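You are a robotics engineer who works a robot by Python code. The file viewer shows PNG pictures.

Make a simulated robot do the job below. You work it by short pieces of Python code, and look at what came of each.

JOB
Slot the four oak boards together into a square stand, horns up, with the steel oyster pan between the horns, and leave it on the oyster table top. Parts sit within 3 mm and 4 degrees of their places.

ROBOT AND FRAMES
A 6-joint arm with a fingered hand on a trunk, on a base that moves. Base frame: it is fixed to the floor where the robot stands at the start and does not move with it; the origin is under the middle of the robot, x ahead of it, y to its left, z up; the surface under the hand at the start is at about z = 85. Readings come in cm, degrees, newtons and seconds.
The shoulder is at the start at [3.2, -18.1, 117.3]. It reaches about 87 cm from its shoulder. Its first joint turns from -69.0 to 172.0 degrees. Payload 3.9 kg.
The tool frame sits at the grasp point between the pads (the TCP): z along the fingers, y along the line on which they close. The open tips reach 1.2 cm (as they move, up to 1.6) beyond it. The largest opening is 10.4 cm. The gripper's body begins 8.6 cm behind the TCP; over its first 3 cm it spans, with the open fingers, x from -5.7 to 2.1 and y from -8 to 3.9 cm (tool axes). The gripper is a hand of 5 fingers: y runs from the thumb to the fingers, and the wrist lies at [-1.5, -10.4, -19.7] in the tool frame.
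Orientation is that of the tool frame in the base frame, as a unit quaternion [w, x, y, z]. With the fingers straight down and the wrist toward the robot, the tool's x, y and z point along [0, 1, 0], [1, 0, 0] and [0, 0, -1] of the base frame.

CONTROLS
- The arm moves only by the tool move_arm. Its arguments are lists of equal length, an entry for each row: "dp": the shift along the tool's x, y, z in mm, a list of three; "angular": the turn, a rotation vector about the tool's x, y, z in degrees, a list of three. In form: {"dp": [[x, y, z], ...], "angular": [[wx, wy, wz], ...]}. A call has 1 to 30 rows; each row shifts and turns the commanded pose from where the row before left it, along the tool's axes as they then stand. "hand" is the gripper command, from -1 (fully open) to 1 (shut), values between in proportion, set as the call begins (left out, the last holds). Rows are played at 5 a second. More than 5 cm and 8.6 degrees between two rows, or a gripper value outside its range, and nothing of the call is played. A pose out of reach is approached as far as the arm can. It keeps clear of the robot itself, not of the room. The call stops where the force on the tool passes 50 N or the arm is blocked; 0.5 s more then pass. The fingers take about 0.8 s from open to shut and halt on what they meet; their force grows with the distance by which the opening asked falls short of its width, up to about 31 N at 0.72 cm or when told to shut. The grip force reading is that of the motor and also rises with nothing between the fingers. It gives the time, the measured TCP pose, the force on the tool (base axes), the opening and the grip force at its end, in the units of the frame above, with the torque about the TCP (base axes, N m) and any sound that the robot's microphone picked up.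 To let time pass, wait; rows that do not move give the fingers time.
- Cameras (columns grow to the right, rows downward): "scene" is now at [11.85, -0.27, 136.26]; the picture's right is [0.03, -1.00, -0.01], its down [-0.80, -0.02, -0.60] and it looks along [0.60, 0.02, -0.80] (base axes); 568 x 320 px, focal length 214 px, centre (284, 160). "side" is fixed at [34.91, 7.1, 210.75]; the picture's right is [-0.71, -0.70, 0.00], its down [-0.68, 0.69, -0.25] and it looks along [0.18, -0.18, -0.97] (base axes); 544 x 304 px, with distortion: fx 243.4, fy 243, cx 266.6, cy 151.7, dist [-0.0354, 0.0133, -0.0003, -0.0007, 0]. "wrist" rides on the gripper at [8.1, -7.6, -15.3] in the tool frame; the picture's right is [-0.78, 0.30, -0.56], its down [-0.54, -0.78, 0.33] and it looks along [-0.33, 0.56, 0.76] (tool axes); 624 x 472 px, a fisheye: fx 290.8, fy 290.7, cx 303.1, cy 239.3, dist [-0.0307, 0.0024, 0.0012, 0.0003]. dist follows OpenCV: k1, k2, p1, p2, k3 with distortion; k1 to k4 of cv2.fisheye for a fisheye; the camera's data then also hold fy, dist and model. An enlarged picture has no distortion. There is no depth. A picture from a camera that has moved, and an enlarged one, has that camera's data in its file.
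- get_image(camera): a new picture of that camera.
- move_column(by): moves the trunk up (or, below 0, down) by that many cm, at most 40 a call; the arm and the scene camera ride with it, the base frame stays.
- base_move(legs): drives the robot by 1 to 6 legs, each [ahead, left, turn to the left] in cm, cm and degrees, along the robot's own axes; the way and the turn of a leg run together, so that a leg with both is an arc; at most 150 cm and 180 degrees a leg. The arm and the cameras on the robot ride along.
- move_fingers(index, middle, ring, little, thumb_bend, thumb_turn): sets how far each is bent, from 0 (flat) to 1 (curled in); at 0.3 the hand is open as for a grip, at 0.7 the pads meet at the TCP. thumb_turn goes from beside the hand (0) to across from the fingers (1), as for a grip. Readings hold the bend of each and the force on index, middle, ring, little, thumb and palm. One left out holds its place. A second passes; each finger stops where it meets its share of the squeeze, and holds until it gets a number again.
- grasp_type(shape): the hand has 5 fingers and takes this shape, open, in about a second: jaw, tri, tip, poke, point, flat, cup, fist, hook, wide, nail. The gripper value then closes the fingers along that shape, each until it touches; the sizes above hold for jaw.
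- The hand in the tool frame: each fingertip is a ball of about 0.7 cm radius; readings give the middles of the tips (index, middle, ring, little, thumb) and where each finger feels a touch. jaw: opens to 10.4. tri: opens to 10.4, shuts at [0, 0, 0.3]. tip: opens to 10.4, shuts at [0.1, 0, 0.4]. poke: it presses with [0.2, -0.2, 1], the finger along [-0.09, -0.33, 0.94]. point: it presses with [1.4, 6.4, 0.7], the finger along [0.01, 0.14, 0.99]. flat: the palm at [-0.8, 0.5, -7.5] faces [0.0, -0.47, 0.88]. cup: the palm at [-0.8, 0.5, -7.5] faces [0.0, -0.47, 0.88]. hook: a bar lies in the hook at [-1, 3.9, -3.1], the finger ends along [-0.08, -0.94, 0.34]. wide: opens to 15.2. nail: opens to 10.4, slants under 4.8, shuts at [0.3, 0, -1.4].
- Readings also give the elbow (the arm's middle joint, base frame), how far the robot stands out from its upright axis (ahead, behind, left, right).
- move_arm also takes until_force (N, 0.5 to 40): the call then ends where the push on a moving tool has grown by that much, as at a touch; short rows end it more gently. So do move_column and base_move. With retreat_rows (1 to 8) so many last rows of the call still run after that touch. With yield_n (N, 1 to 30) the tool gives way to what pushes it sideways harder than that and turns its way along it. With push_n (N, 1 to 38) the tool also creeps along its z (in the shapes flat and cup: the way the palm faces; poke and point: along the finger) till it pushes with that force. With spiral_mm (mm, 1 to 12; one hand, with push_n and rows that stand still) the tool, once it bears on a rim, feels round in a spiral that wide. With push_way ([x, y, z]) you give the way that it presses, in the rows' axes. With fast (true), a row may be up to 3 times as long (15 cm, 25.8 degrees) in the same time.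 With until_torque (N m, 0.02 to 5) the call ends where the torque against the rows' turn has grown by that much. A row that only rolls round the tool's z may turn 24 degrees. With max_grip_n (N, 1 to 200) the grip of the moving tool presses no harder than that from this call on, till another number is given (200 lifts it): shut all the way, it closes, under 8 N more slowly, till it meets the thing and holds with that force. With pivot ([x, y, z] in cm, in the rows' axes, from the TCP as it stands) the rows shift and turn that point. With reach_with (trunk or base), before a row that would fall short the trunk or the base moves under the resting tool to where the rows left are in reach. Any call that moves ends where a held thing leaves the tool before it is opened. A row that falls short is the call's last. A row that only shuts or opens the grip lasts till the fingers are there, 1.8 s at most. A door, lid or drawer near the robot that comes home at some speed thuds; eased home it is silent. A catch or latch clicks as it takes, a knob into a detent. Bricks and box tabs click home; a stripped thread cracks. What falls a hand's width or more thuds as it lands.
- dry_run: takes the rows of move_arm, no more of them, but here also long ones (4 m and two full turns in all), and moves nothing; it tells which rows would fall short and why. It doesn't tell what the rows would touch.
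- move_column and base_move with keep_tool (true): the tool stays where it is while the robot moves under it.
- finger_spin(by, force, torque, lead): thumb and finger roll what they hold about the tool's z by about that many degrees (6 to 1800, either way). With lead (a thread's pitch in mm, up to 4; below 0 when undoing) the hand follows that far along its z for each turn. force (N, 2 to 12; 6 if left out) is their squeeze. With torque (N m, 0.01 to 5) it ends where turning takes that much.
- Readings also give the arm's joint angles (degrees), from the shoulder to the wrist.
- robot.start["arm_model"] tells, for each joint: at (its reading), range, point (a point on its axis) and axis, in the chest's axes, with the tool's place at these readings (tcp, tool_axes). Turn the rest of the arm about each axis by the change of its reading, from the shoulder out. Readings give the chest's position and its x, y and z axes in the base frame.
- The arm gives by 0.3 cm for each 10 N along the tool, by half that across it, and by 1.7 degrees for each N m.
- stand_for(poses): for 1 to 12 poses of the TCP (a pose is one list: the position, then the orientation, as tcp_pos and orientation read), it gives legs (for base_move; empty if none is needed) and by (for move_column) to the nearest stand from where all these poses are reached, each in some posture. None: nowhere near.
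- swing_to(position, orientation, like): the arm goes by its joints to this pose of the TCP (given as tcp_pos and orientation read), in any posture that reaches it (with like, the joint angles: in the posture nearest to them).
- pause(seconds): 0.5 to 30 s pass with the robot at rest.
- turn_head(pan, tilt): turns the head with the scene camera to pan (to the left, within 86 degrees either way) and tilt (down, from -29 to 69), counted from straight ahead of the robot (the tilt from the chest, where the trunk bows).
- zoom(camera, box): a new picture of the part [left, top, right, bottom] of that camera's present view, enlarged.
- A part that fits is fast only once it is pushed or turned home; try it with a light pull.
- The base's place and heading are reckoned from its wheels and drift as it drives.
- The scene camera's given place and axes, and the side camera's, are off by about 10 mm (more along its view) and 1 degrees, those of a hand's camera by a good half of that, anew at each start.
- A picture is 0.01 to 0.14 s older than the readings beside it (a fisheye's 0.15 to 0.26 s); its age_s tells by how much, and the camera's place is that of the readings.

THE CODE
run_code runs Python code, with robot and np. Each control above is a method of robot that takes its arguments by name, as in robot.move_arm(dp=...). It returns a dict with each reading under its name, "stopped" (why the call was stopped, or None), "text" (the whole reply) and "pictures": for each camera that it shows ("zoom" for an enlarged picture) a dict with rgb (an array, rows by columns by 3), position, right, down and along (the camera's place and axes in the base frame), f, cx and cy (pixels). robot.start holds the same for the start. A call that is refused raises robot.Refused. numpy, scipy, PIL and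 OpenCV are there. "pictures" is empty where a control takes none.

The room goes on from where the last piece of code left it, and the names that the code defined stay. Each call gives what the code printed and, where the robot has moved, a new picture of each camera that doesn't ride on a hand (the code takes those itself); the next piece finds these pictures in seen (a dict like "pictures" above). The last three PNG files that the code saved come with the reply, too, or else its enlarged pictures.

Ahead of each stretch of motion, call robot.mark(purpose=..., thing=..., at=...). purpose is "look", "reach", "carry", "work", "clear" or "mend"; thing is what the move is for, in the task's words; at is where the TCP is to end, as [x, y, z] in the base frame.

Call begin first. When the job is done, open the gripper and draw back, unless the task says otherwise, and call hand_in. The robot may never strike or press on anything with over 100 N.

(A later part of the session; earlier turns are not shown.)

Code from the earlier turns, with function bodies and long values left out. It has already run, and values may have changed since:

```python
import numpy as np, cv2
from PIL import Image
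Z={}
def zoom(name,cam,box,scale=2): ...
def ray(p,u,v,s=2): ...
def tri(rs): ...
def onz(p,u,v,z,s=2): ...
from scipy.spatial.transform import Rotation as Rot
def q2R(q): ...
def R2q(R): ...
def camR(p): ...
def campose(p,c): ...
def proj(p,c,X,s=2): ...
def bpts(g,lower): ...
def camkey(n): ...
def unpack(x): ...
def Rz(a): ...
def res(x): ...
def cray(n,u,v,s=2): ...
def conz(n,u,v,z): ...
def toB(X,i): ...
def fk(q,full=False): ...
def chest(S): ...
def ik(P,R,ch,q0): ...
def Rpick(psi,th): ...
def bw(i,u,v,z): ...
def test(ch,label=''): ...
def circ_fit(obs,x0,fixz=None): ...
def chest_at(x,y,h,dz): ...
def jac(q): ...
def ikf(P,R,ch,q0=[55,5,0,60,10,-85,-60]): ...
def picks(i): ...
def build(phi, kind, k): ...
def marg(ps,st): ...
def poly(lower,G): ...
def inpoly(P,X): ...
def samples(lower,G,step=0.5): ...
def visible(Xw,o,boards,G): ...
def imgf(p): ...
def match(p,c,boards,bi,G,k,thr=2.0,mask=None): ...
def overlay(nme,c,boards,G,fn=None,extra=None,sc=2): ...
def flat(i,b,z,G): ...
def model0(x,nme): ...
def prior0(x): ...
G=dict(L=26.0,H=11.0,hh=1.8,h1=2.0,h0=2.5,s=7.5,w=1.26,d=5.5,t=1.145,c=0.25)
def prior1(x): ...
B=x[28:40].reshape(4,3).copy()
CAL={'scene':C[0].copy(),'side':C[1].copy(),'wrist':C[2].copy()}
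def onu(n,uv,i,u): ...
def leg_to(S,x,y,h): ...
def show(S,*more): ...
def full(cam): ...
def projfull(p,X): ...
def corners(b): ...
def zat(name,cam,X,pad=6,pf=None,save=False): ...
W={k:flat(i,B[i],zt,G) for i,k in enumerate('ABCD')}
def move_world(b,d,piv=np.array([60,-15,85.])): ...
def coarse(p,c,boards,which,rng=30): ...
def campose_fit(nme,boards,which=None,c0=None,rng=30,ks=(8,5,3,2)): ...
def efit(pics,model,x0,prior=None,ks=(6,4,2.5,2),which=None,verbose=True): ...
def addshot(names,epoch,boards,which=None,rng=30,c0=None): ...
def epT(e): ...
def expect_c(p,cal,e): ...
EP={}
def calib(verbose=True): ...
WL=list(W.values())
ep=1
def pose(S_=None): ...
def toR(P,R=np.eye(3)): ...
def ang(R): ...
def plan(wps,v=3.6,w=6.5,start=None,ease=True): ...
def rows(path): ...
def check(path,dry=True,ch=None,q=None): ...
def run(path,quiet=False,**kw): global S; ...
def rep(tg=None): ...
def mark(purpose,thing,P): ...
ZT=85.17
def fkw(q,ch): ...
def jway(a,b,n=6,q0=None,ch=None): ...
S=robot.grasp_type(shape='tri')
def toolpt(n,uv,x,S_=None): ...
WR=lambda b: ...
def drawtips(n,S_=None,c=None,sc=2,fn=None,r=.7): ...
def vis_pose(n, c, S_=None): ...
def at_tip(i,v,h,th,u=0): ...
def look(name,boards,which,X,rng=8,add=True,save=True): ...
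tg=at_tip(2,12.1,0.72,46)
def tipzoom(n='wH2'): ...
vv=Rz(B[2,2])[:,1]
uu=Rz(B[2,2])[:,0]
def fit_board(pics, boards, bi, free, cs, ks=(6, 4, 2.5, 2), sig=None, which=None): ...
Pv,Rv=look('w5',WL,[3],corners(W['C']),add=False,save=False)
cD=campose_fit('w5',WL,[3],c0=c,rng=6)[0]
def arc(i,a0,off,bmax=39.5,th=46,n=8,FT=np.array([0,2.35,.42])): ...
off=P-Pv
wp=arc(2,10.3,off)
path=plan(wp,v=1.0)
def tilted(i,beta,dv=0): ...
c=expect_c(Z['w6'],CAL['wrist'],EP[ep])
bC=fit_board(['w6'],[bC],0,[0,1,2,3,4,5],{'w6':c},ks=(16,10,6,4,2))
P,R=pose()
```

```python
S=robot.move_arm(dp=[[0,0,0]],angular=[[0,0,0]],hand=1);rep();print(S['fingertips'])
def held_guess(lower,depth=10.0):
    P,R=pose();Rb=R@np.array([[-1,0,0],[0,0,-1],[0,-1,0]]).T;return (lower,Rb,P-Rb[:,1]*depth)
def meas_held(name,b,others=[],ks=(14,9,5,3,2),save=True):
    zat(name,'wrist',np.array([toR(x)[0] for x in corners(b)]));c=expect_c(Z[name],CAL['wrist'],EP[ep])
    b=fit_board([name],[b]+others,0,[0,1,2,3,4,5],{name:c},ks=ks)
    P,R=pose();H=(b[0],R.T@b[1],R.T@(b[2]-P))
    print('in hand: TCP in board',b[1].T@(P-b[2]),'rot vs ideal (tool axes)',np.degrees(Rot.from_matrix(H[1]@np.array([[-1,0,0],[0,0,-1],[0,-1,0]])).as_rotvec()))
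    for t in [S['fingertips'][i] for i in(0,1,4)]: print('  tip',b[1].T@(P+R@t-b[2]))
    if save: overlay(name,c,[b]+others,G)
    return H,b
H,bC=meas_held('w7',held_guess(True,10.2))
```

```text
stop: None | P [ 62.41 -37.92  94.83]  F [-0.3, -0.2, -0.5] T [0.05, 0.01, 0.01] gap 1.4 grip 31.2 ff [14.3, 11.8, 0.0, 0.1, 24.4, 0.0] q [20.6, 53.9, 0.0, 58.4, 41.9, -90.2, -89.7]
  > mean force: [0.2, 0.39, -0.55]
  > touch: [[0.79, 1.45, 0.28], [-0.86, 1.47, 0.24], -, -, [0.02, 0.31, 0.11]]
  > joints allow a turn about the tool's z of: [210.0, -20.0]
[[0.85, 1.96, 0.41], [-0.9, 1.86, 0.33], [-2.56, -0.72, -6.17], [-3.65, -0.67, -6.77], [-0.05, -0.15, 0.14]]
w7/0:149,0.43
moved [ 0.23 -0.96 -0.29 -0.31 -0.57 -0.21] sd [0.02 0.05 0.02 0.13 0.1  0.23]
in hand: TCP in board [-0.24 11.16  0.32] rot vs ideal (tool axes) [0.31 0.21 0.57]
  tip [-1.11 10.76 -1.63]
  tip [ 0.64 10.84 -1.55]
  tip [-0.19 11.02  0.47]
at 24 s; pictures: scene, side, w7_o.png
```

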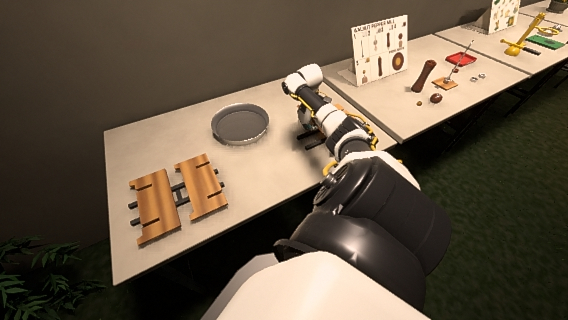

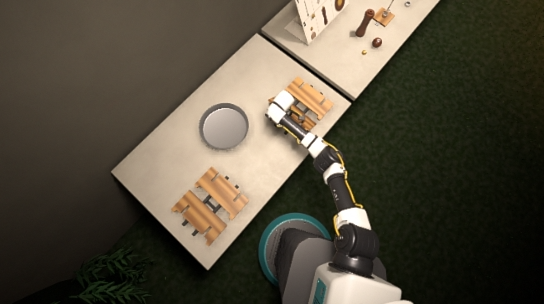

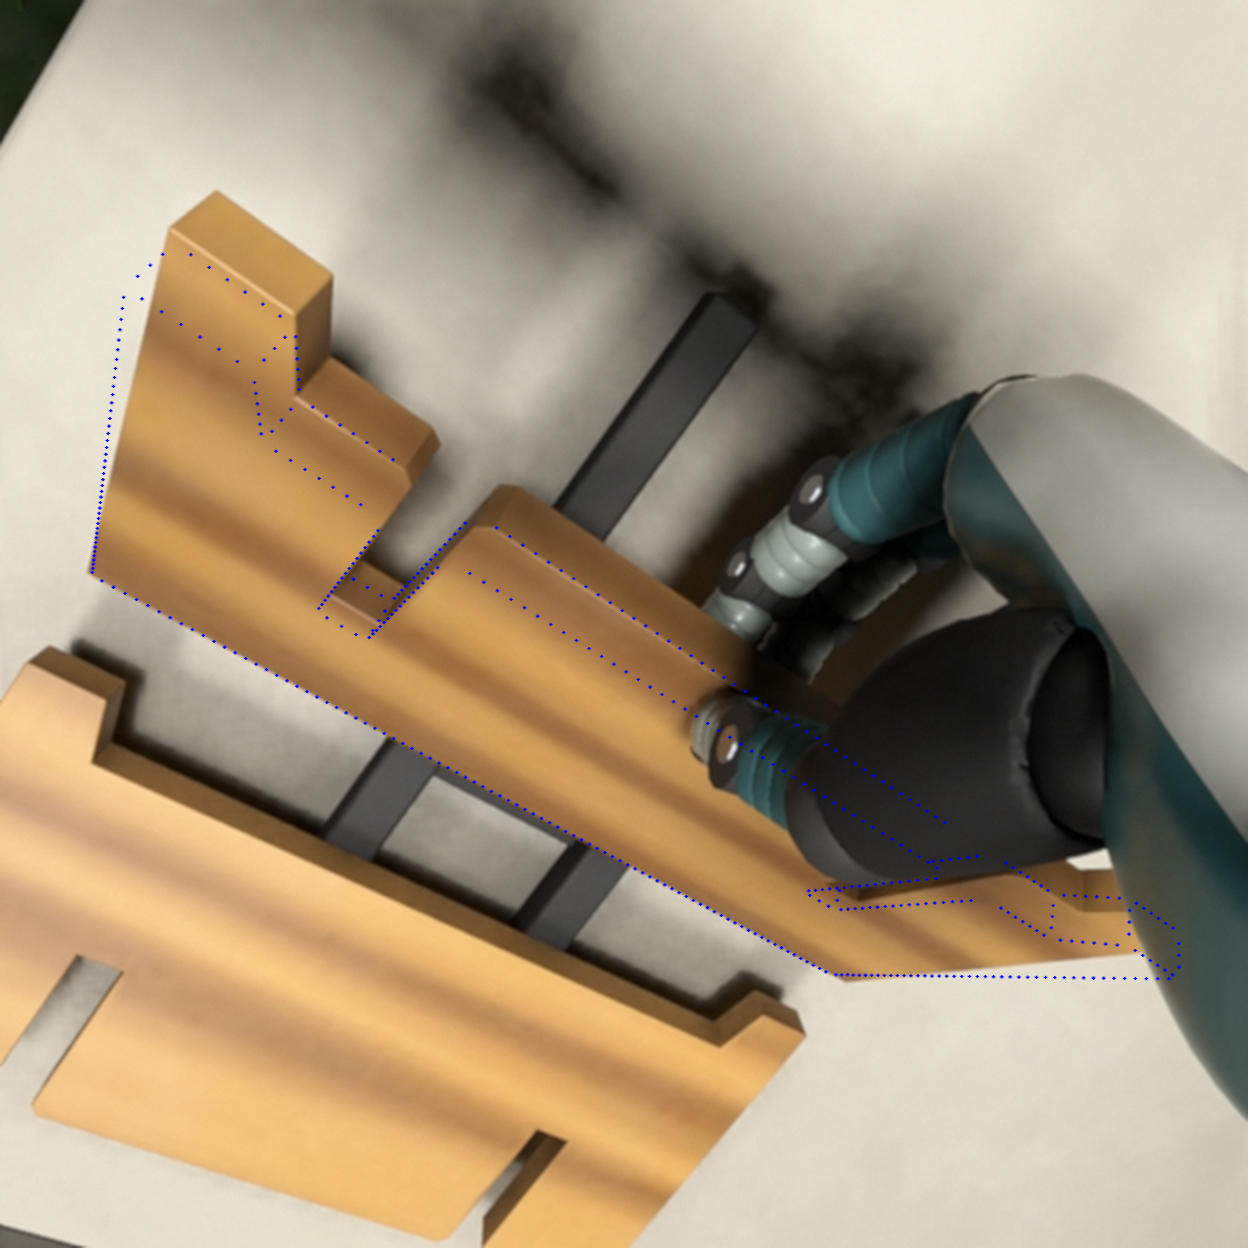

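```python
import io,contextlib
def escore(name,c,bs,bi=0):
    ii,q,n=match(Z[name],c,bs,bi,G,2);lower,R,t=bs[bi]
    e=((proj(Z[name],c,samples(lower,G)[ii,:3]@R.T+t,1)-q)*n).sum(1);return float(np.exp(-.5*(e/.6)**2).sum())
def nudge(b,dw=0,dv=0,rx=0,du=0):
    lower,R,t=b;top=np.array([0,10,0.]);R2=R@Rot.from_euler('x',rx,degrees=True).as_matrix()
    return (lower,R2,t+R@(top+[du,dv,dw])-R2@top)
def meas_held(name,bs,others=[],ks=(8,5,3,2),save=True,new=True):
    if new: zat(name,'wrist',np.array([toR(x)[0] for x in corners(bs[0])]))
    c=expect_c(Z[name],CAL['wrist'],EP[ep]);res=[]
    for b in bs:
        with contextlib.redirect_stdout(io.StringIO()): b=fit_board([name],[b]+others,0,[0,1,2,3,4,5],{name:c},ks=ks)
        res.append((escore(name,c,[b]+others),b))
    print([round(r[0]) for r in res]);b=max(res,key=lambda r:r[0])[1]
    P,R=pose();H=(b[0],R.T@b[1],R.T@(b[2]-P))
    print('in hand: TCP in board',b[1].T@(P-b[2]),'rot vs ideal (tool axes)',np.degrees(Rot.from_matrix(H[1]@np.array([[-1,0,0],[0,0,-1],[0,-1,0]])).as_rotvec()))
    print('  tips',[(b[1].T@(P+R@S['fingertips'][i]-b[2])).round(2).tolist() for i in(0,1,4)])
    if save: overlay(name,c,[b]+others,G)
    return H,b
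H,bC=meas_held('w7',[nudge(tilted(2,b),du=.19) for b in (40,42,44)],new=False)
```

```text
[187, 187, 182]
in hand: TCP in board [-0.3  10.34  0.92] rot vs ideal (tool axes) [5.03 0.32 0.5 ]
  tips [[-1.16, 10.09, -1.06], [0.59, 10.17, -0.97], [-0.25, 10.18, 1.06]]
at 24 s; pictures: w7_o.png
```

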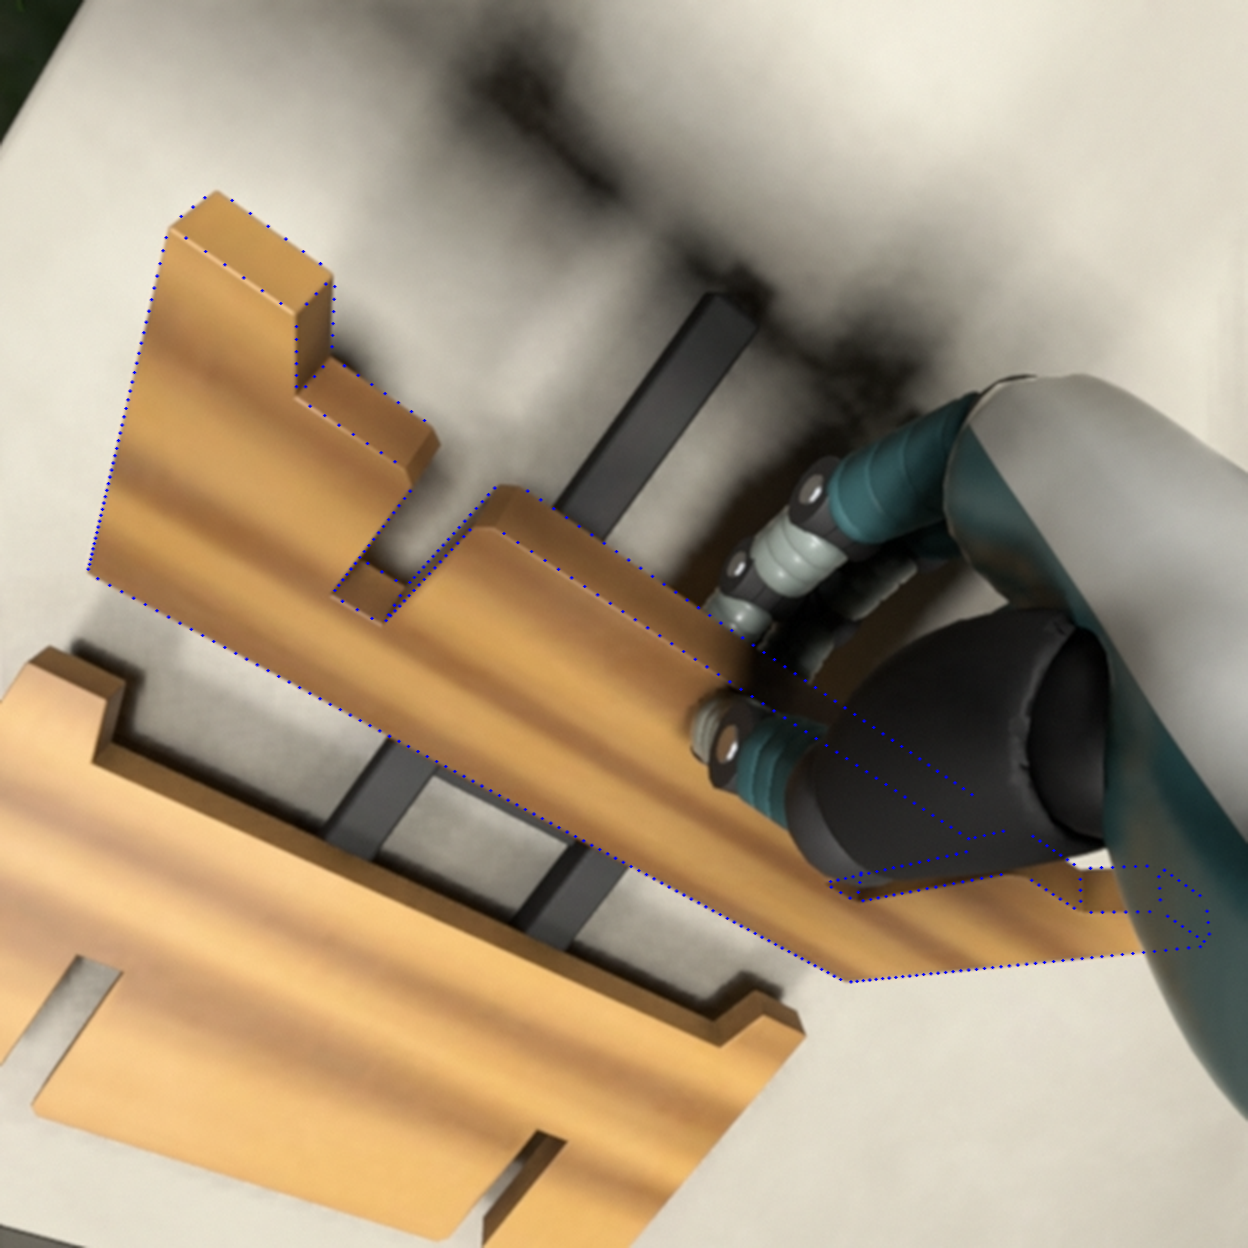

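```python
PSI=3.83;SC=np.array([56.0,-13.5,ZT])
def upright(lower,P,psi,beta=90): return (lower,Rz(psi)@Rot.from_euler('x',beta,degrees=True).as_matrix(),np.array(P,float))
def tool_for(b,H):
    R=b[1]@H[1].T;return b[2]-R@H[2],R
def held(H):
    P,R=pose();return (H[0],R@H[1],P+R@H[2])
vv=Rz(PSI)[:,1];uu=Rz(PSI)[:,0];up=np.array([0,0,1.])
TC=upright(True,SC-7.5*vv,PSI)
wp=[tool_for(upright(True,bC[2]+1.2*up+.8*vv,PSI,46),H),tool_for(upright(True,bC[2]+2*up+8*vv-1.5*uu,PSI,64),H),
    tool_for(upright(True,TC[2]+3.4*up-4*vv+uu,PSI,85),H),tool_for(upright(True,TC[2]+1.5*up,PSI),H)]
path=plan(wp,v=2,w=4.5);check(path,dry=False)
print(np.array([p for p,_ in path]).T)
```

```text
rows 14 margins [25, 24, 22, 21, 20, 20, 21, 22, 24, 26, 29, 32, 34, 36, 36] end q [ -3.  73.   0.  73. 118. -78. -90.] elbow [ 29. -33. 125.]
[[ 62.41  62.4   62.34  62.13  61.72  61.21  60.67  60.14  59.54  58.89  58.23  57.59  56.98  56.5   56.26]
 [-37.92 -37.91 -37.82 -37.37 -36.42 -35.18 -33.86 -32.47 -30.78 -28.91 -27.02 -25.26 -23.69 -22.5  -21.92]
 [ 94.83  95.52  96.63  97.5   98.24  98.79  99.05  99.05  99.05  99.03  99.    98.96  98.48  97.52  97.01]]
at 24 s; pictures: none, as the robot has not moved
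```

```python
pp=plan(wp+[tool_for(TC,H)],v=2,w=4.5);check(pp)
q=np.array(S['joint angles'],float)
for P_,R_ in pp:
    q,m,_=ikf(*toR(P_,R_),chest(S),q);print(q.round(0),np.linalg.svd(jac(q)[2])[1][-1].round(2))
```

```text
rows 15 margins [25, 24, 22, 21, 20, 20, 21, 22, 24, 26, 29, 31, 34, 36, 36, 35] end q [ -1.  70.   0.  71. 114. -79. -90.] elbow [ 29. -32. 123.]
every row is in reach
fingertips at the last pose, as now bent (base frame): [[55.7, -19.3, 95.1], [57.4, -19.2, 95.2], [59.2, -22.2, 101.5], [60.4, -22.1, 102.1], [56.7, -21.3, 95.2]]
[ 23.  53.   0.  55.  40. -90. -92.] 3.74
[ 23.  54.   0.  56.  43. -91. -92.] 3.63
[ 23.  56.   0.  56.  48. -92. -93.] 3.4
[ 24.  58.   0.  56.  53. -94. -94.] 3.18
[ 22.  61.   0.  58.  60. -95. -93.] 3.1
[ 20.  63.   0.  60.  68. -95. -91.] 3.07
[ 17.  65.   0.  62.  75. -94. -90.] 3.04
[ 14.  67.   0.  63.  82. -92. -89.] 3.03
[ 11.  69.   0.  65.  90. -91. -89.] 3.03
[  8.  71.   0.  66.  97. -88. -88.] 3.04
[  4.  73.   0.  68. 104. -86. -88.] 3.05
[  1.  74.   0.  70. 111. -83. -88.] 3.06
[ -2.  75.   0.  72. 116. -80. -89.] 3.09
[ -4.  74.   0.  73. 118. -78. -90.] 3.3
[ -3.  72.   0.  72. 116. -79. -90.] 3.55
[ -1.  70.   0.  71. 114. -79. -90.] 3.7
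at 24 s; pictures: scene, side
```

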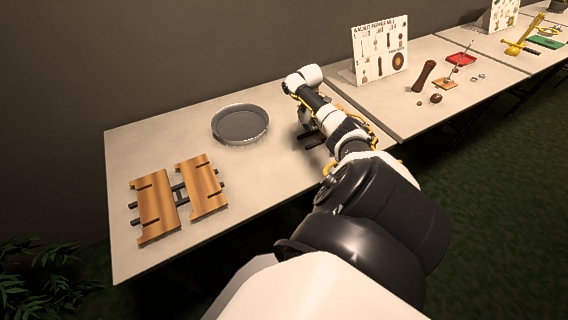

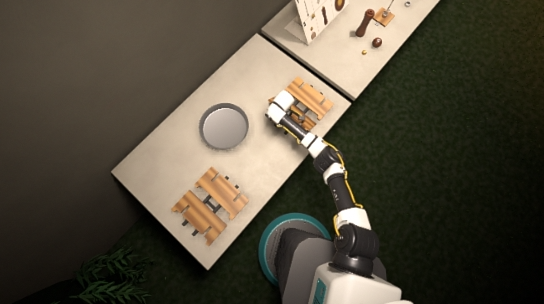

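```python
mark('carry','first lower oak board',tool_for(TC,H)[0])
run(path);print(S['fingertips'])
b=held(H)
H,bC=meas_held('w8',[b,nudge(b,rx=3),nudge(b,rx=-3),nudge(b,rx=6)])
def tilt(b): return np.degrees(Rot.from_matrix(b[1]@upright(True,[0,0,0],PSI)[1].T).as_rotvec())
print(bC[2],tilt(bC))
zat('s8','scene',np.array([toR(x)[0] for x in corners(bC)]));overlay('s8',expect_c(Z['s8'],CAL['scene'],EP[ep]),[bC],G)
```

```text
stop: None | P [ 56.28 -21.91  97.01] ('err', [0.02, 0.02, 0.01], [-0.1, 0.1, 0.3]) F [-0.4, 0.2, -1.6] T [-0.07, 0.01, -0.01] gap 1.4 grip 31.4 ff [13.6, 11.3, 0.0, 0.1, 25.0, 0.1] q [-4.8, 74.3, 0.0, 74.2, 118.5, -77.1, -89.5]
  > touch: [[0.81, 1.51, 0.31], [-0.89, 1.56, 0.21], -, -, [-0.05, 0.27, 0.06]]
  > joints allow a turn about the tool's z of: [10.0, -30.0]
[[0.73, 1.92, 0.46], [-0.9, 1.86, 0.33], [-2.53, -0.41, -6.61], [-3.7, -0.43, -6.99], [-0.05, -0.15, 0.14]]
[163, 98, 163, 98]
in hand: TCP in board [-0.2  10.34  0.82] rot vs ideal (tool axes) [ 5.05 -0.57  1.16]
  tips [[-0.97, 10.06, -1.12], [0.66, 10.17, -1.08], [-0.15, 10.19, 0.96]]
[ 56.57 -21.08  86.68] [-0.02 -0.74 -0.4 ]
at 27 s; pictures: scene, side, w8_o.png, s8_o.png
```

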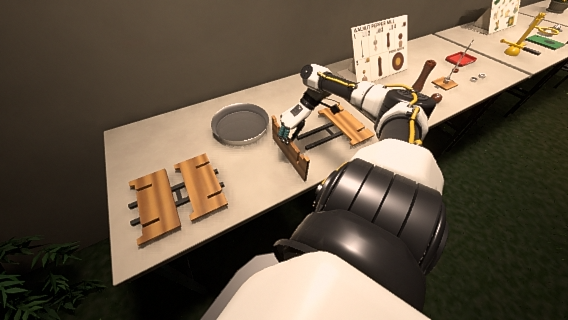

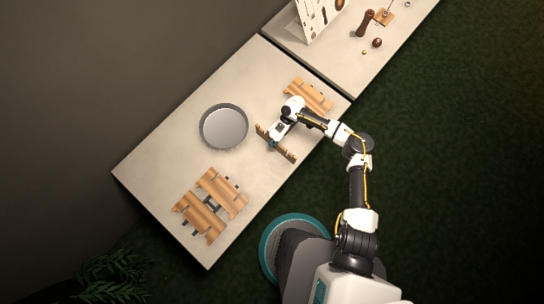

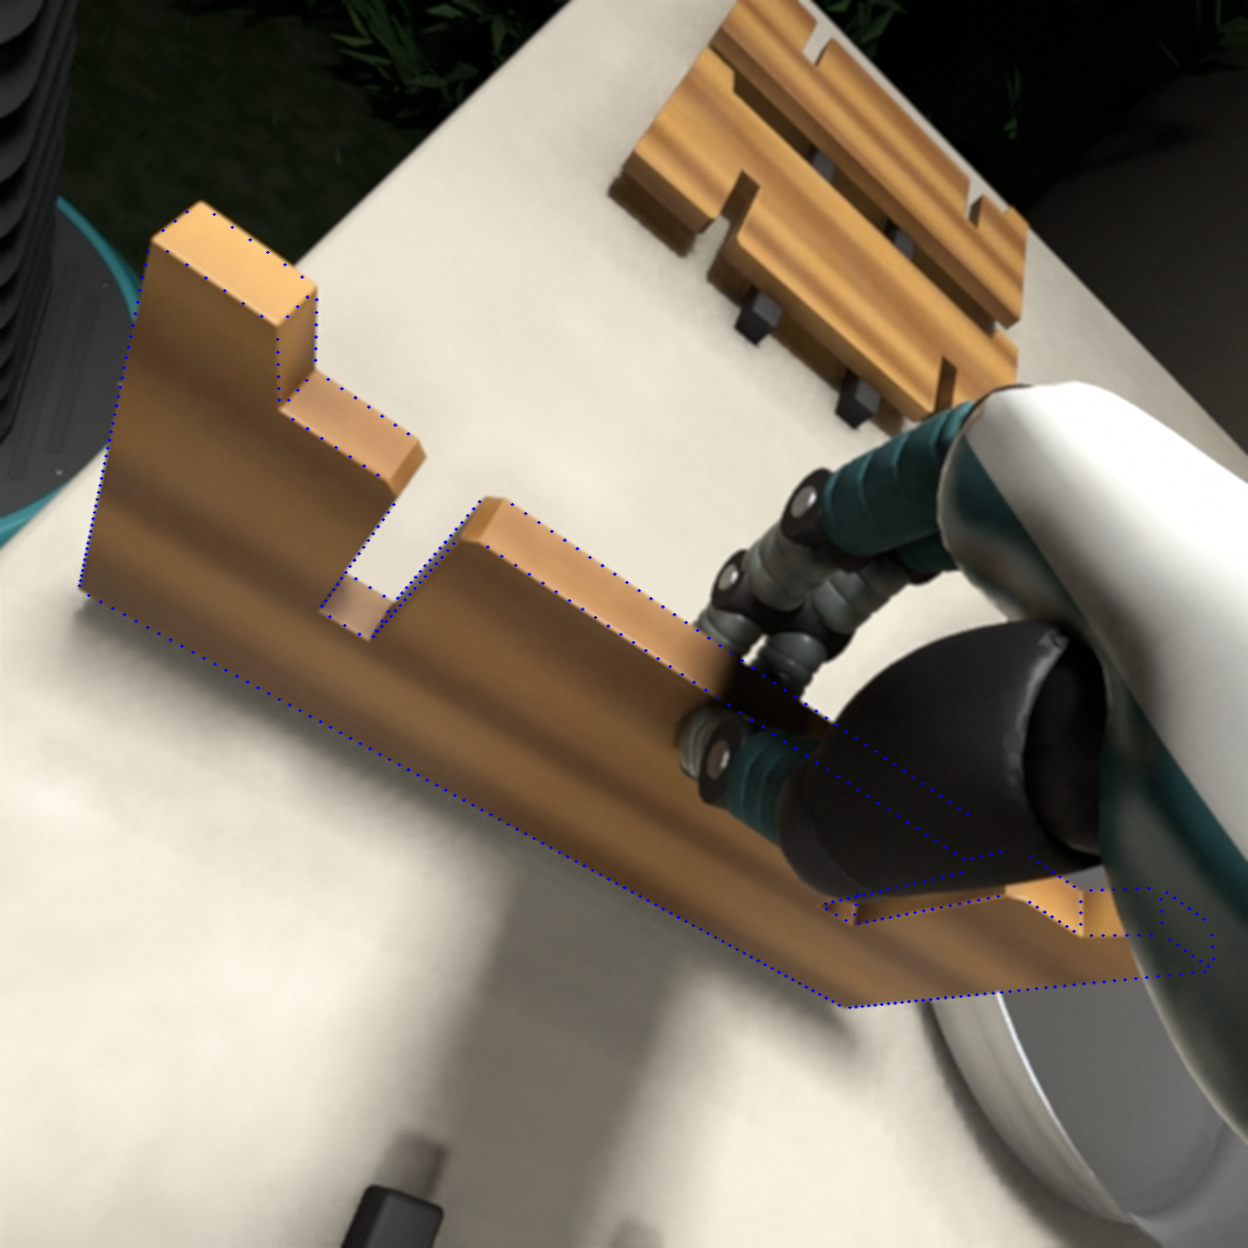

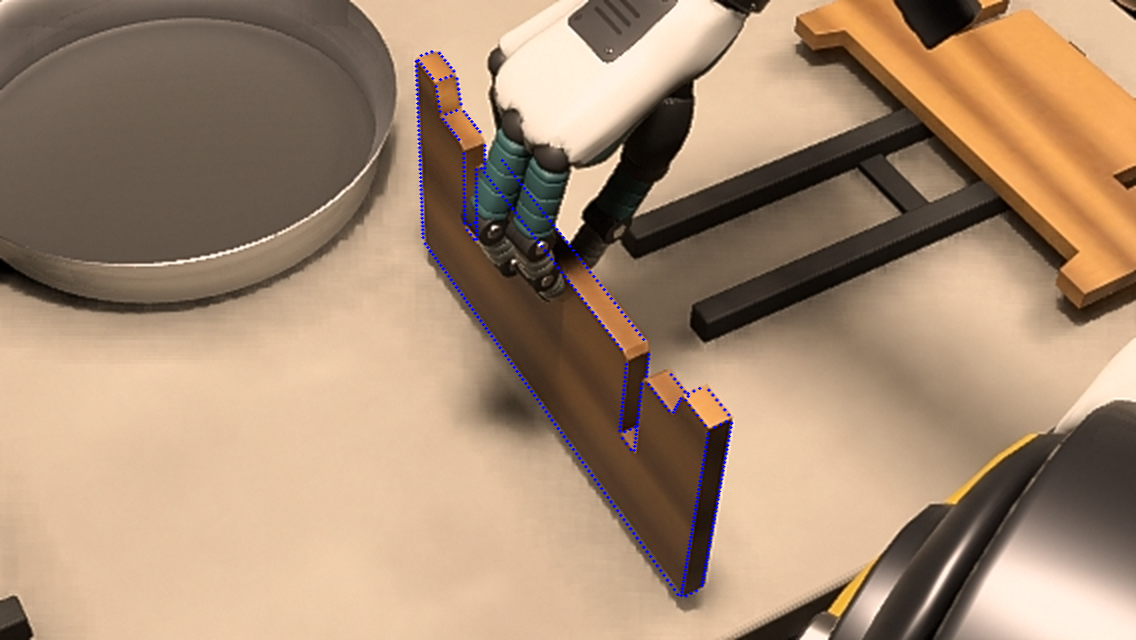

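```python
T1=tool_for(upright(True,TC[2]+.5*up,PSI),H);T2=tool_for(upright(True,TC[2]-.35*up,PSI),H)
path=plan([T1],v=.5,ease=False)+plan([T2],v=.15,start=T1,ease=False)[1:]
run(path,until_force=3)
H,bC=meas_held('w9',[held(H)],save=False);print(bC[2]-TC[2],tilt(bC))
```

```text
stop: stopped in row 9: the force on the tool changed by as much as was asked; the commanded pose now lies on the row's line, as far along as the tool got | P [ 56.34 -21.93  95.39] ('err', [-0.01, -0.11, 0.23], [0.2, -0.2, -0.4]) F [-0.1, 0.2, -1.7] T [-0.04, -0.01, 0.03] gap 1.4 grip 31.9 ff [13.5, 11.4, 0.0, 0.0, 24.8, 0.1] q [-1.4, 70.3, 0.0, 71.6, 114.2, -79.9, -89.8]
  > touch: [[0.7, 1.51, 0.3], [-0.86, 1.53, 0.19], -, -, [0.03, 0.39, 0.09]]
  > joints allow a turn about the tool's z of: [20.0, -30.0]
  > stopped in row 9: the force on the tool changed by as much as was asked; the commanded pose now lies on the row's line, as far along as the tool got
[167]
in hand: TCP in board [-0.2  10.28  0.87] rot vs ideal (tool axes) [ 5.16 -0.6   0.85]
  tips [[-0.96, 10.0, -1.07], [0.67, 10.11, -1.03], [-0.25, 10.14, 1.1]]
[ 0.02 -0.05 -0.05] [ 0.08 -0.21 -0.06]
at 30 s; pictures: scene, side, 081_zoom.png
```

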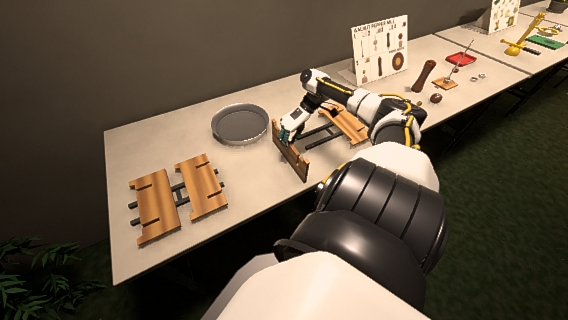

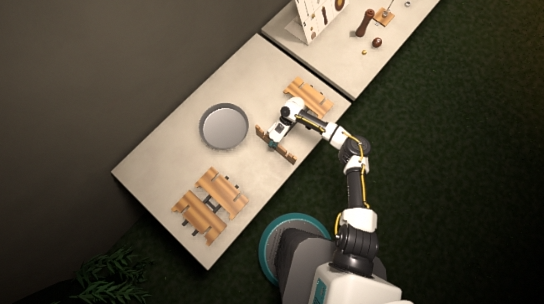

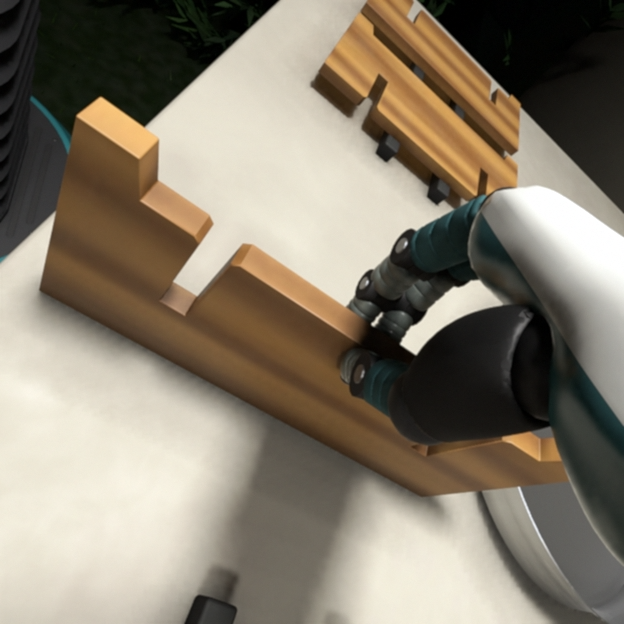

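```python
def step(dw,n0=0,rot=None,**kw):
    global S
    P,R=pose();r=rows([(P,R),(P+np.array(dw),R if rot is None else Rot.from_rotvec(rot,degrees=True).as_matrix()@R)])
    S=robot.move_arm(dp=r['dp']+[[0,0,0]]*n0,angular=r['angular']+[[0,0,0]]*n0,**kw);rep()
step([0,0,-.1],3)
```

```text
stop: None | P [ 56.23 -21.91  95.34]  F [0.0, -0.7, 2.3] T [-0.01, 0.03, -0.02] gap 1.4 grip 30.7 ff [13.7, 11.6, 0.0, 0.0, 25.6, 0.0] q [-1.2, 70.0, 0.0, 71.5, 113.9, -80.0, -89.8]
  > mean force: [0.04, -0.73, 1.65]
  > touch: [[0.72, 1.44, 0.33], [-0.87, 1.56, 0.26], -, -, [0.0, 0.29, 0.13]]
  > joints allow a turn about the tool's z of: [20.0, -30.0]
at 31 s; pictures: scene, side
```

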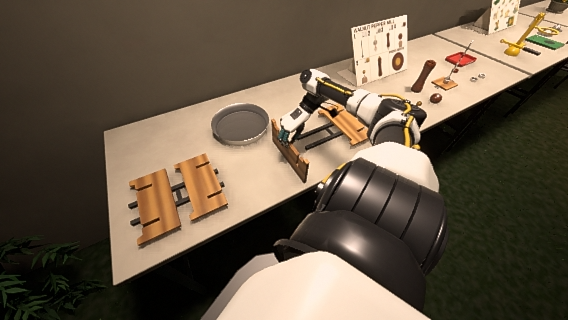

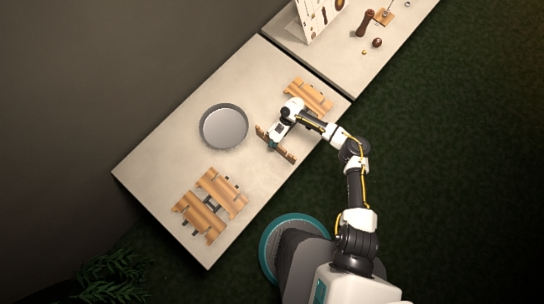

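```python
P,R=pose()
mark('clear','first lower oak board',P+7*up+2*vv)
S=robot.move_arm(dp=[[0,0,0]],angular=[[0,0,0]],hand=0.15);rep();print(S['fingertips'])
zat('w10','wrist',np.array([toR(x)[0] for x in corners(TC)]));c=expect_c(Z['w10'],CAL['wrist'],EP[ep])
b=fit_board(['w10'],[TC],0,[0,1,2,3,4,5],{'w10':c});print(escore('w10',c,[b]));overlay('w10',c,[b],G,sc=1)
```

```text
stop: None | P [ 56.3  -21.9   95.29]  F [0.0, 1.5, -0.2] T [0.0, 0.01, -0.03] gap 4.51 grip 0.2 ff [0.1, 0.0, 0.1, 0.0, 0.1, 0.0] q [-1.0, 69.7, 0.0, 71.3, 113.5, -80.2, -89.9]
  > mean force: [-0.07, 0.08, 1.0]
  > joints allow a turn about the tool's z of: [20.0, -30.0]
[[0.92, 2.91, 0.34], [-0.94, 3.05, 0.42], [-2.49, -0.68, -5.74], [-3.72, -0.83, -6.29], [-0.02, -3.0, 0.25]]
w10/0:194,0.39
moved [ 0.08 -0.08  0.16  0.1  -0.01  0.1 ] sd [0.01 0.04 0.02 0.12 0.08 0.12]
142.2671920331859
at 32 s; pictures: scene, side, w10_o.png
```

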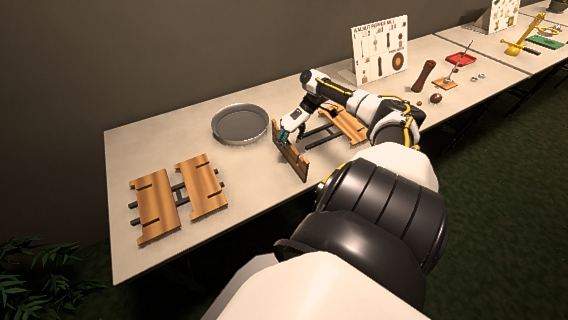

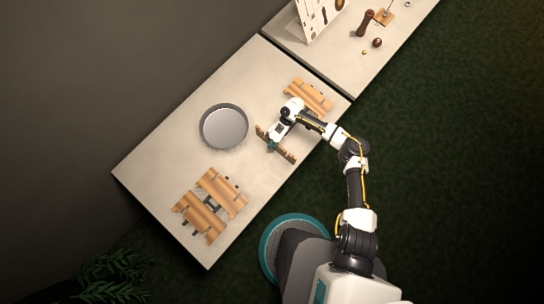

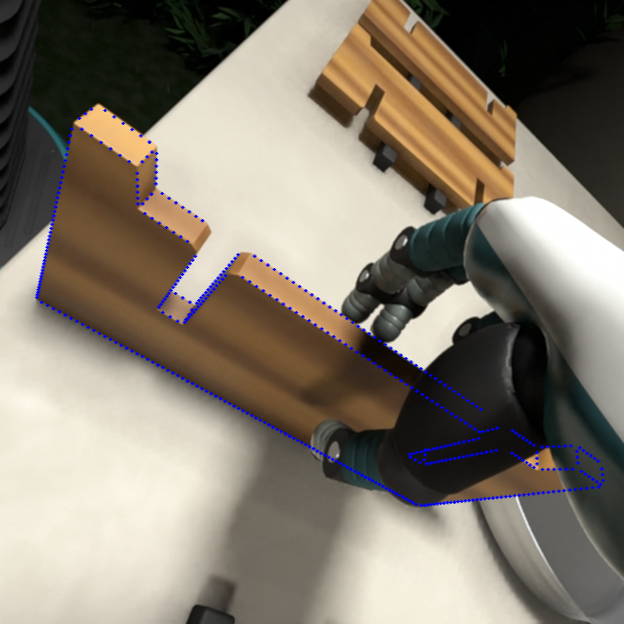

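```python
def bright(p,fn,g=.45,sc=2,grid=None):
    im=(255*(p['rgb']/255.)**g).astype(np.uint8);im=np.array(Image.fromarray(im).resize((im.shape[1]*sc,im.shape[0]*sc),Image.LANCZOS))
    if grid is not None:
        for X,col in grid:
            o,R=campose(p,CAL[p['cam']]);ok=(X-o)@R[:,2]>5
            for u,v in projfull(p,X[ok])*sc: cv2.circle(im,(int(u),int(v)),1,col,-1)
    Image.fromarray(im).save(fn)
th=np.linspace(0,2*np.pi,120)
ring=lambda x,y,z:np.stack([x+28.4*np.cos(th),y+28.4*np.sin(th),z+0*th],1)
gr=[(ring(-4,52,0),(255,0,0)),(ring(-4,52,35),(255,255,0))]
bright(full('scene'),'a.png',grid=gr);bright(full('side'),'b.png',grid=gr);bright(Z['sc0'],'c.png',grid=gr)
def picks(i): return [(bw(i,0,11,88),Rpick(3.85,46)),(bw(i,0,6.6,94.8),Rpick(3.85,46)),(bw(i,-2,8,99),Rpick(3.85,65))]
def chest_at(x,y,h,dz=0):
    Rr=Rz(h);return Rr@np.array([-2.8,-.6,134.6])+[x,y,0],Rr
for i in (0,1):
  for h in (15,30,45):
    print(i,h,[[int(marg(picks(i),(x,y,h))) for y in (30,35,40,45,50,55,60)] for x in (-10,-5,0,5)])
```

```text
0 15 [[-39, -34, -35, -24, -23, -22, -35], [-24, -30, -22, -20, -2, 5, 6], [-21, 2, 0, -1, -1, 0, 1], [0, -3, -6, -7, -6, -3, 0]]
0 30 [[-23, -22, -31, -20, -20, 1, 2], [-21, 3, 3, 4, 6, 10, 13], [0, -1, 0, 2, 3, 5, 10], [-5, -6, -3, -2, 0, 4, -21]]
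0 45 [[-20, 9, 12, 13, 15, 19, -20], [6, 5, 6, 9, -21, -26, -25], [0, 0, 3, -22, -26, -29, -34], [-4, -3, -20, -26, -30, -34, -36]]
1 15 [[-24, -37, -31, -24, -26, -25, -25], [-21, -20, -20, -20, -20, -22, -28], [0, 0, 0, 2, 4, 6, 9], [-6, -5, -2, 1, 5, 8, 11]]
1 30 [[-27, -20, -20, -20, -21, -21, -24], [5, 7, 10, 14, 17, 18, 17], [3, 4, 7, 11, 16, 22, 26], [-1, 0, 5, -21, -25, -26, -26]]
1 45 [[15, 17, 20, 24, 25, 14, -20], [11, -20, -25, -25, -25, -22, -21], [-22, -26, -31, -32, -32, -29, -29], [-26, -30, -33, -38, -39, -38, -40]]
at 32 s; pictures: a.png, b.png, c.png
```

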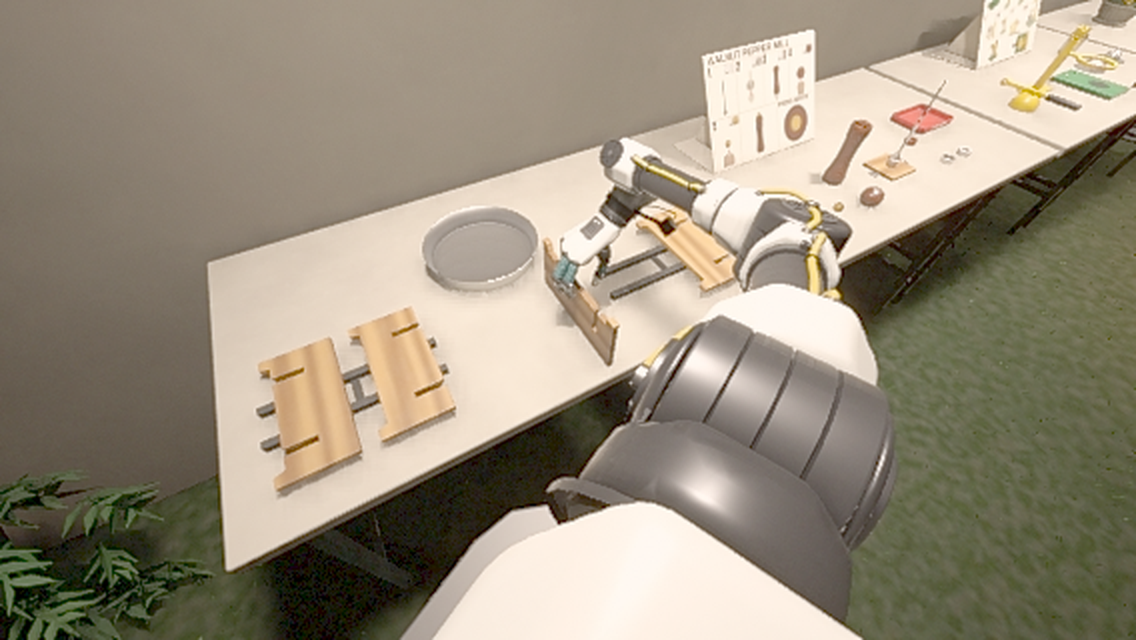

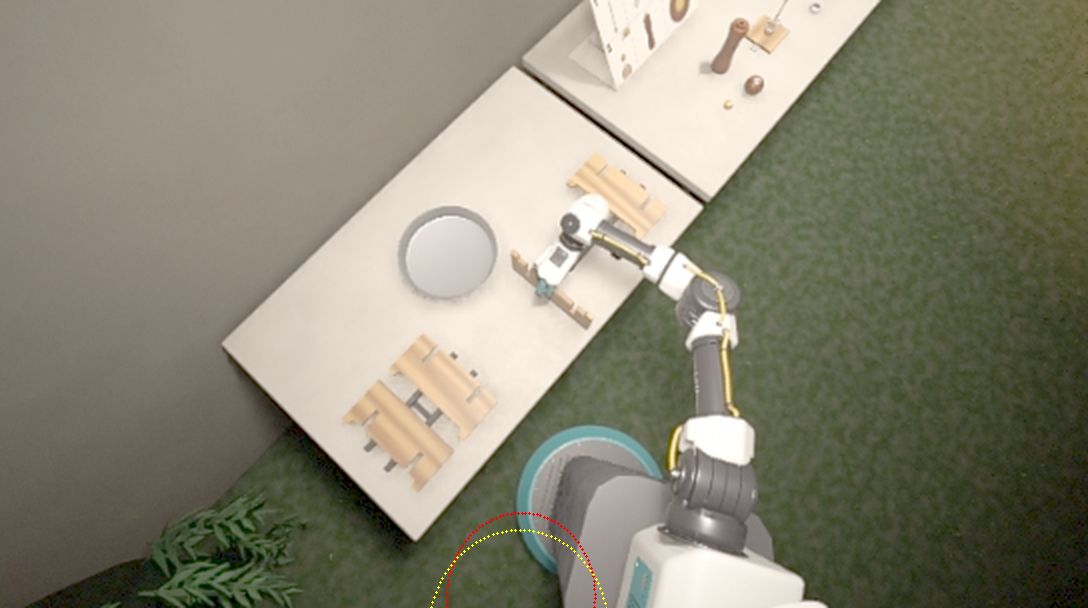

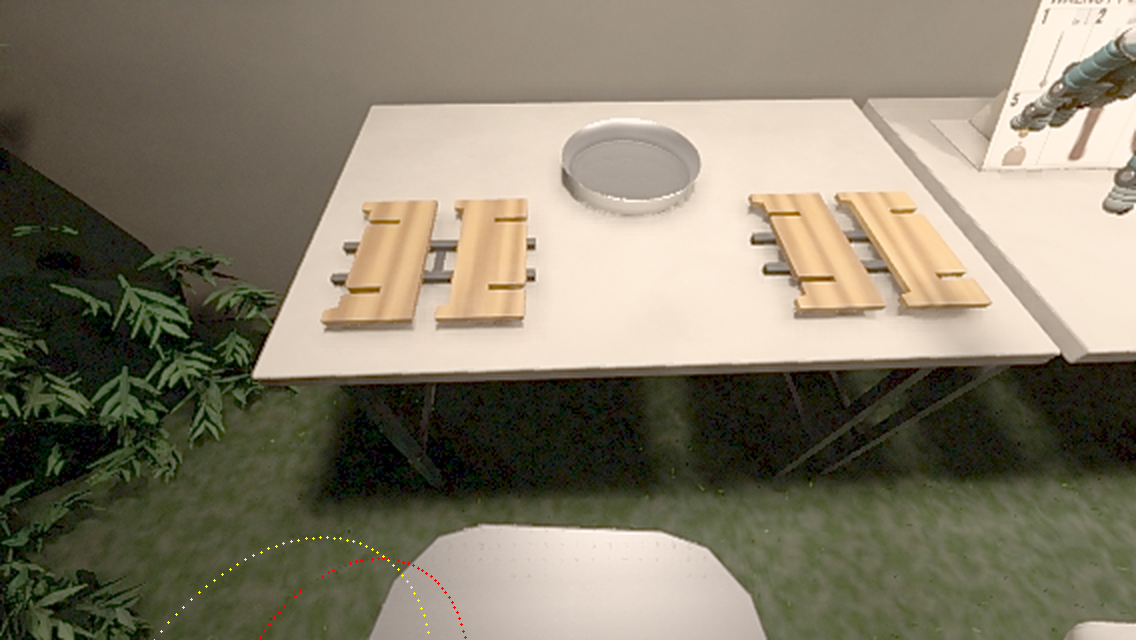

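```python
def rel_to(P,R,st):
    # a world pose, as it would lie now if the robot stood at st (world x,y,heading)
    Pn,Rn=toR(P,R);x0,y0,h0=S['robot x, y, heading'];x1,y1,h1=stR(st);D=Rz(h0-h1)
    Pn=D@(Pn-[x1,y1,0])+[x0,y0,0];Re,te=epT(EP[ep]);return Re.T@(Pn-te),Re.T@D@Rn
def stR(st):
    p=toR(np.array([st[0],st[1],0.]))[0];return p[0],p[1],st[2]+EP[ep][5]
def drive(st,**kw):
    global S,ep
    S=robot.base_move(legs=[leg_to(S,*stR(st))],**kw);EP[ep+1]=EP[ep].copy();ep+=1;rep();print(S['robot x, y, heading'])
stA=(-9,47,42)
print(marg(picks(0),stA))
P,R=pose();nxt=rel_to(bw(0,0,13,103),Rpick(3.82,50),stA);print(nxt[0])
path=plan([(P+3*up+.6*vv,R)]+jway((P+5*up+1.5*vv,R),nxt,4),v=2.5);check(path);print(np.array([p for p,_ in path]).T)
```

```text
12.538640082630138
[ 63.44 -15.53 103.06]
Traceback (most recent call last):
  File "code40", line 14, in <module>
    path=plan([(P+3*up+.6*vv,R)]+jway((P+5*up+1.5*vv,R),nxt,4),v=2.5);check(path);print(np.array([p for p,_ in path]).T)
                                 ~~~~^^^^^^^^^^^^^^^^^^^^^^^^^
  File "code22", line 7, in jway
    assert m>0,(qb,m)
           ^^^
AssertionError: (array([  36.81,   34.34,    0.  ,   74.96,   26.72, -115.42,  -62.2 ]), np.float64(-0.41968758057277))
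at 32 s; pictures: none, as the robot has not moved
```

```python
nxt=rel_to(bw(0,0,14,99.5),Rpick(3.82,38),stA);print(nxt[0])
path=plan([(P+2.5*up+.6*vv,R)]+jway((P+4.5*up+1.2*vv,R),nxt,4),v=2.5);check(path,dry=False)
tips=np.array(S['fingertips'])
print(np.array([np.r_[p,TC[1].T@(p+r@tips[4]-TC[2]),TC[1].T@(p+r@tips[1]-TC[2])] for p,r in path]))
```

```text
[ 63.6  -14.54  99.56]
rows 13 margins [32, 34, 35, 33, 29, 25, 21, 18, 14, 11, 9, 7, 5, 3] end q [  40.   25.    0.   63.    5. -111.  -67.] elbow [ 36.  -8. 113.]
[[ 56.3  -21.9   95.29  -0.2    9.6    3.86   0.64   9.98  -2.19]
 [ 56.27 -21.54  96.64  -0.21  10.95   3.5    0.63  11.33  -2.55]
 [ 56.27 -21.32  97.77  -0.19  12.08   3.29   0.65  12.45  -2.77]
 [ 56.91 -22.47  96.53   0.37  11.12   4.51   1.2   10.91  -1.56]
 [ 57.87 -23.43  94.84   1.28   9.85   5.54   2.08   8.81  -0.44]
 [ 58.76 -23.39  93.43   2.13   8.76   5.53   2.98   7.08  -0.3 ]
 [ 59.68 -23.28  92.4    3.02   8.04   5.41   3.95   5.73  -0.19]
 [ 60.61 -22.77  92.47   3.93   8.42   4.85   4.95   5.51  -0.44]
 [ 61.55 -21.32  93.06   4.89   9.3    3.33   6.03   5.83  -1.58]
 [ 62.25 -19.79  93.85   5.62  10.34   1.7    6.89   6.41  -2.82]
 [ 62.8  -18.29  95.11   6.19  11.81   0.08   7.59   7.51  -4.05]
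 [ 63.26 -16.66  96.89   6.68  13.77  -1.68   8.22   9.17  -5.42]
 [ 63.52 -15.27  98.62   6.97  15.61  -3.18   8.62  10.82  -6.61]
 [ 63.6  -14.54  99.56   7.08  16.6   -3.96   8.78  11.73  -7.25]]
at 32 s; pictures: none, as the robot has not moved
```

```python
path=plan([(P+2.5*up+.7*vv,R),(P+5.5*up+3*vv,Rot.from_rotvec(-8*uu,degrees=True).as_matrix()@R)],v=2);check(path,dry=False)
print(path[-1][1][:,2])
run(path)
zat('s11','scene',np.array([toR(x)[0] for x in corners(TC)]));c=expect_c(Z['s11'],CAL['scene'],EP[ep])
zat('w11','wrist',np.array([toR(x)[0] for x in corners(TC)]));cw=expect_c(Z['w11'],CAL['wrist'],EP[ep])
b1=fit_board(['s11'],[TC],0,[0,2,4],{'s11':c});b2=fit_board(['w11'],[TC],0,[0,2,4],{'w11':cw})
W['C']=b1;overlay('s11',c,[b1],G)
```

```text
rows 6 margins [32, 33, 34, 36, 39, 41, 38] end q [ -8.  81.   0.  87. 115. -71. -76.] elbow [ 29. -34. 129.]
[-0.   -0.05 -1.  ]
stop: None | P [ 56.09 -18.88 100.61] ('err', [-0.01, 0.03, -0.18], [-0.4, -0.2, 0.3]) F [-0.4, 0.0, -0.1] T [-0.01, -0.02, -0.01] gap 4.51 grip 0.1 ff [0.1, 0.0, 0.0, 0.1, 0.0, 0.1] q [-12.4, 85.3, 0.0, 88.9, 119.3, -66.8, -77.5]
  > joints allow a turn about the tool's z of: [0.0, -30.0]
s11/0:272,0.39
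moved [-0.06  0.09 -0.06] sd [0.03 0.02 0.1 ]
w11/0:254,0.46
moved [ 0.03 -0.01  0.06] sd [0.01 0.01 0.05]
at 34 s; pictures: scene, side, s11_o.png
```

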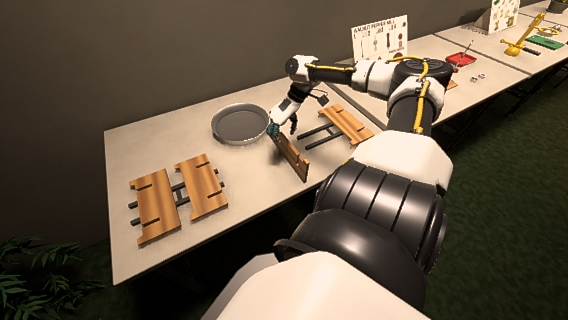

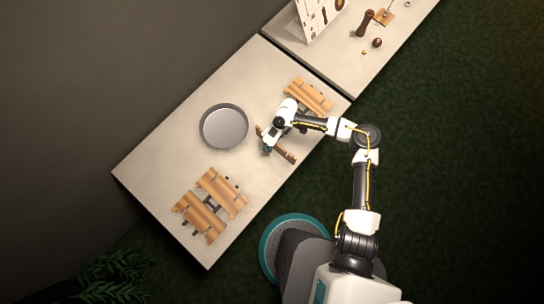

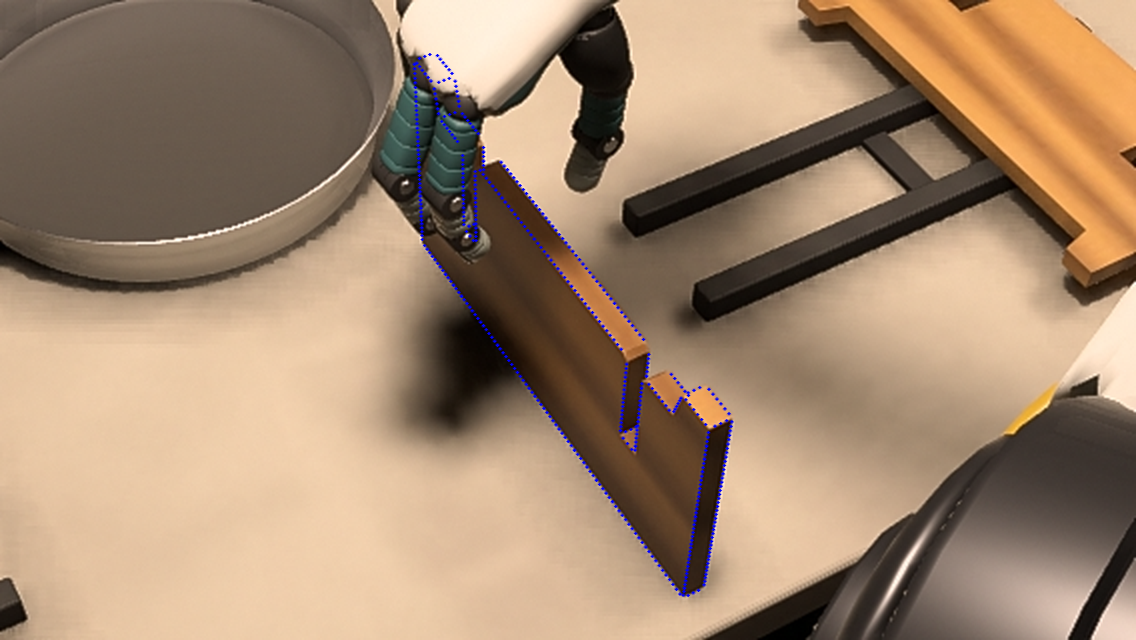

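```python
W['C']=(True,b2[1],(b1[2]+b2[2])/2)
mark('reach','second lower oak board',bw(0,0,11,88))
drive(stA)
def reg(items,rng=30,save=True):
    # items: (camera, board keys)
    global NS
    ks=list(W);bs=list(W.values())
    for cam,kk in items:
        NS+=1;n='r%d'%NS
        zat(n,cam,np.array([toR(x)[0] for k in kk for x in corners(W[k])]))
        c=addshot([n],ep,bs,[ks.index(k) for k in kk],c0=expect_c(Z[n],CAL[cam],EP[ep]),rng=rng)
        if save: overlay(n,c,bs,G,sc=1)
        calib(False)
    calib()
NS=0
Image.fromarray(full('wrist')['rgb']).save('w.png')
```

```text
stop: None | P [ 51.    32.36 100.5 ]  F [0.2, -0.4, 0.5] T [0.01, 0.0, 0.02] gap 4.51 grip 0.0 ff [0.1, 0.0, 0.0, 0.1, 0.1, 0.0] q [-12.5, 85.4, 0.0, 88.6, 119.6, -66.9, -77.8]
[-9.41, 46.7, 43.4]
at 36 s; pictures: scene, side, w.png
```

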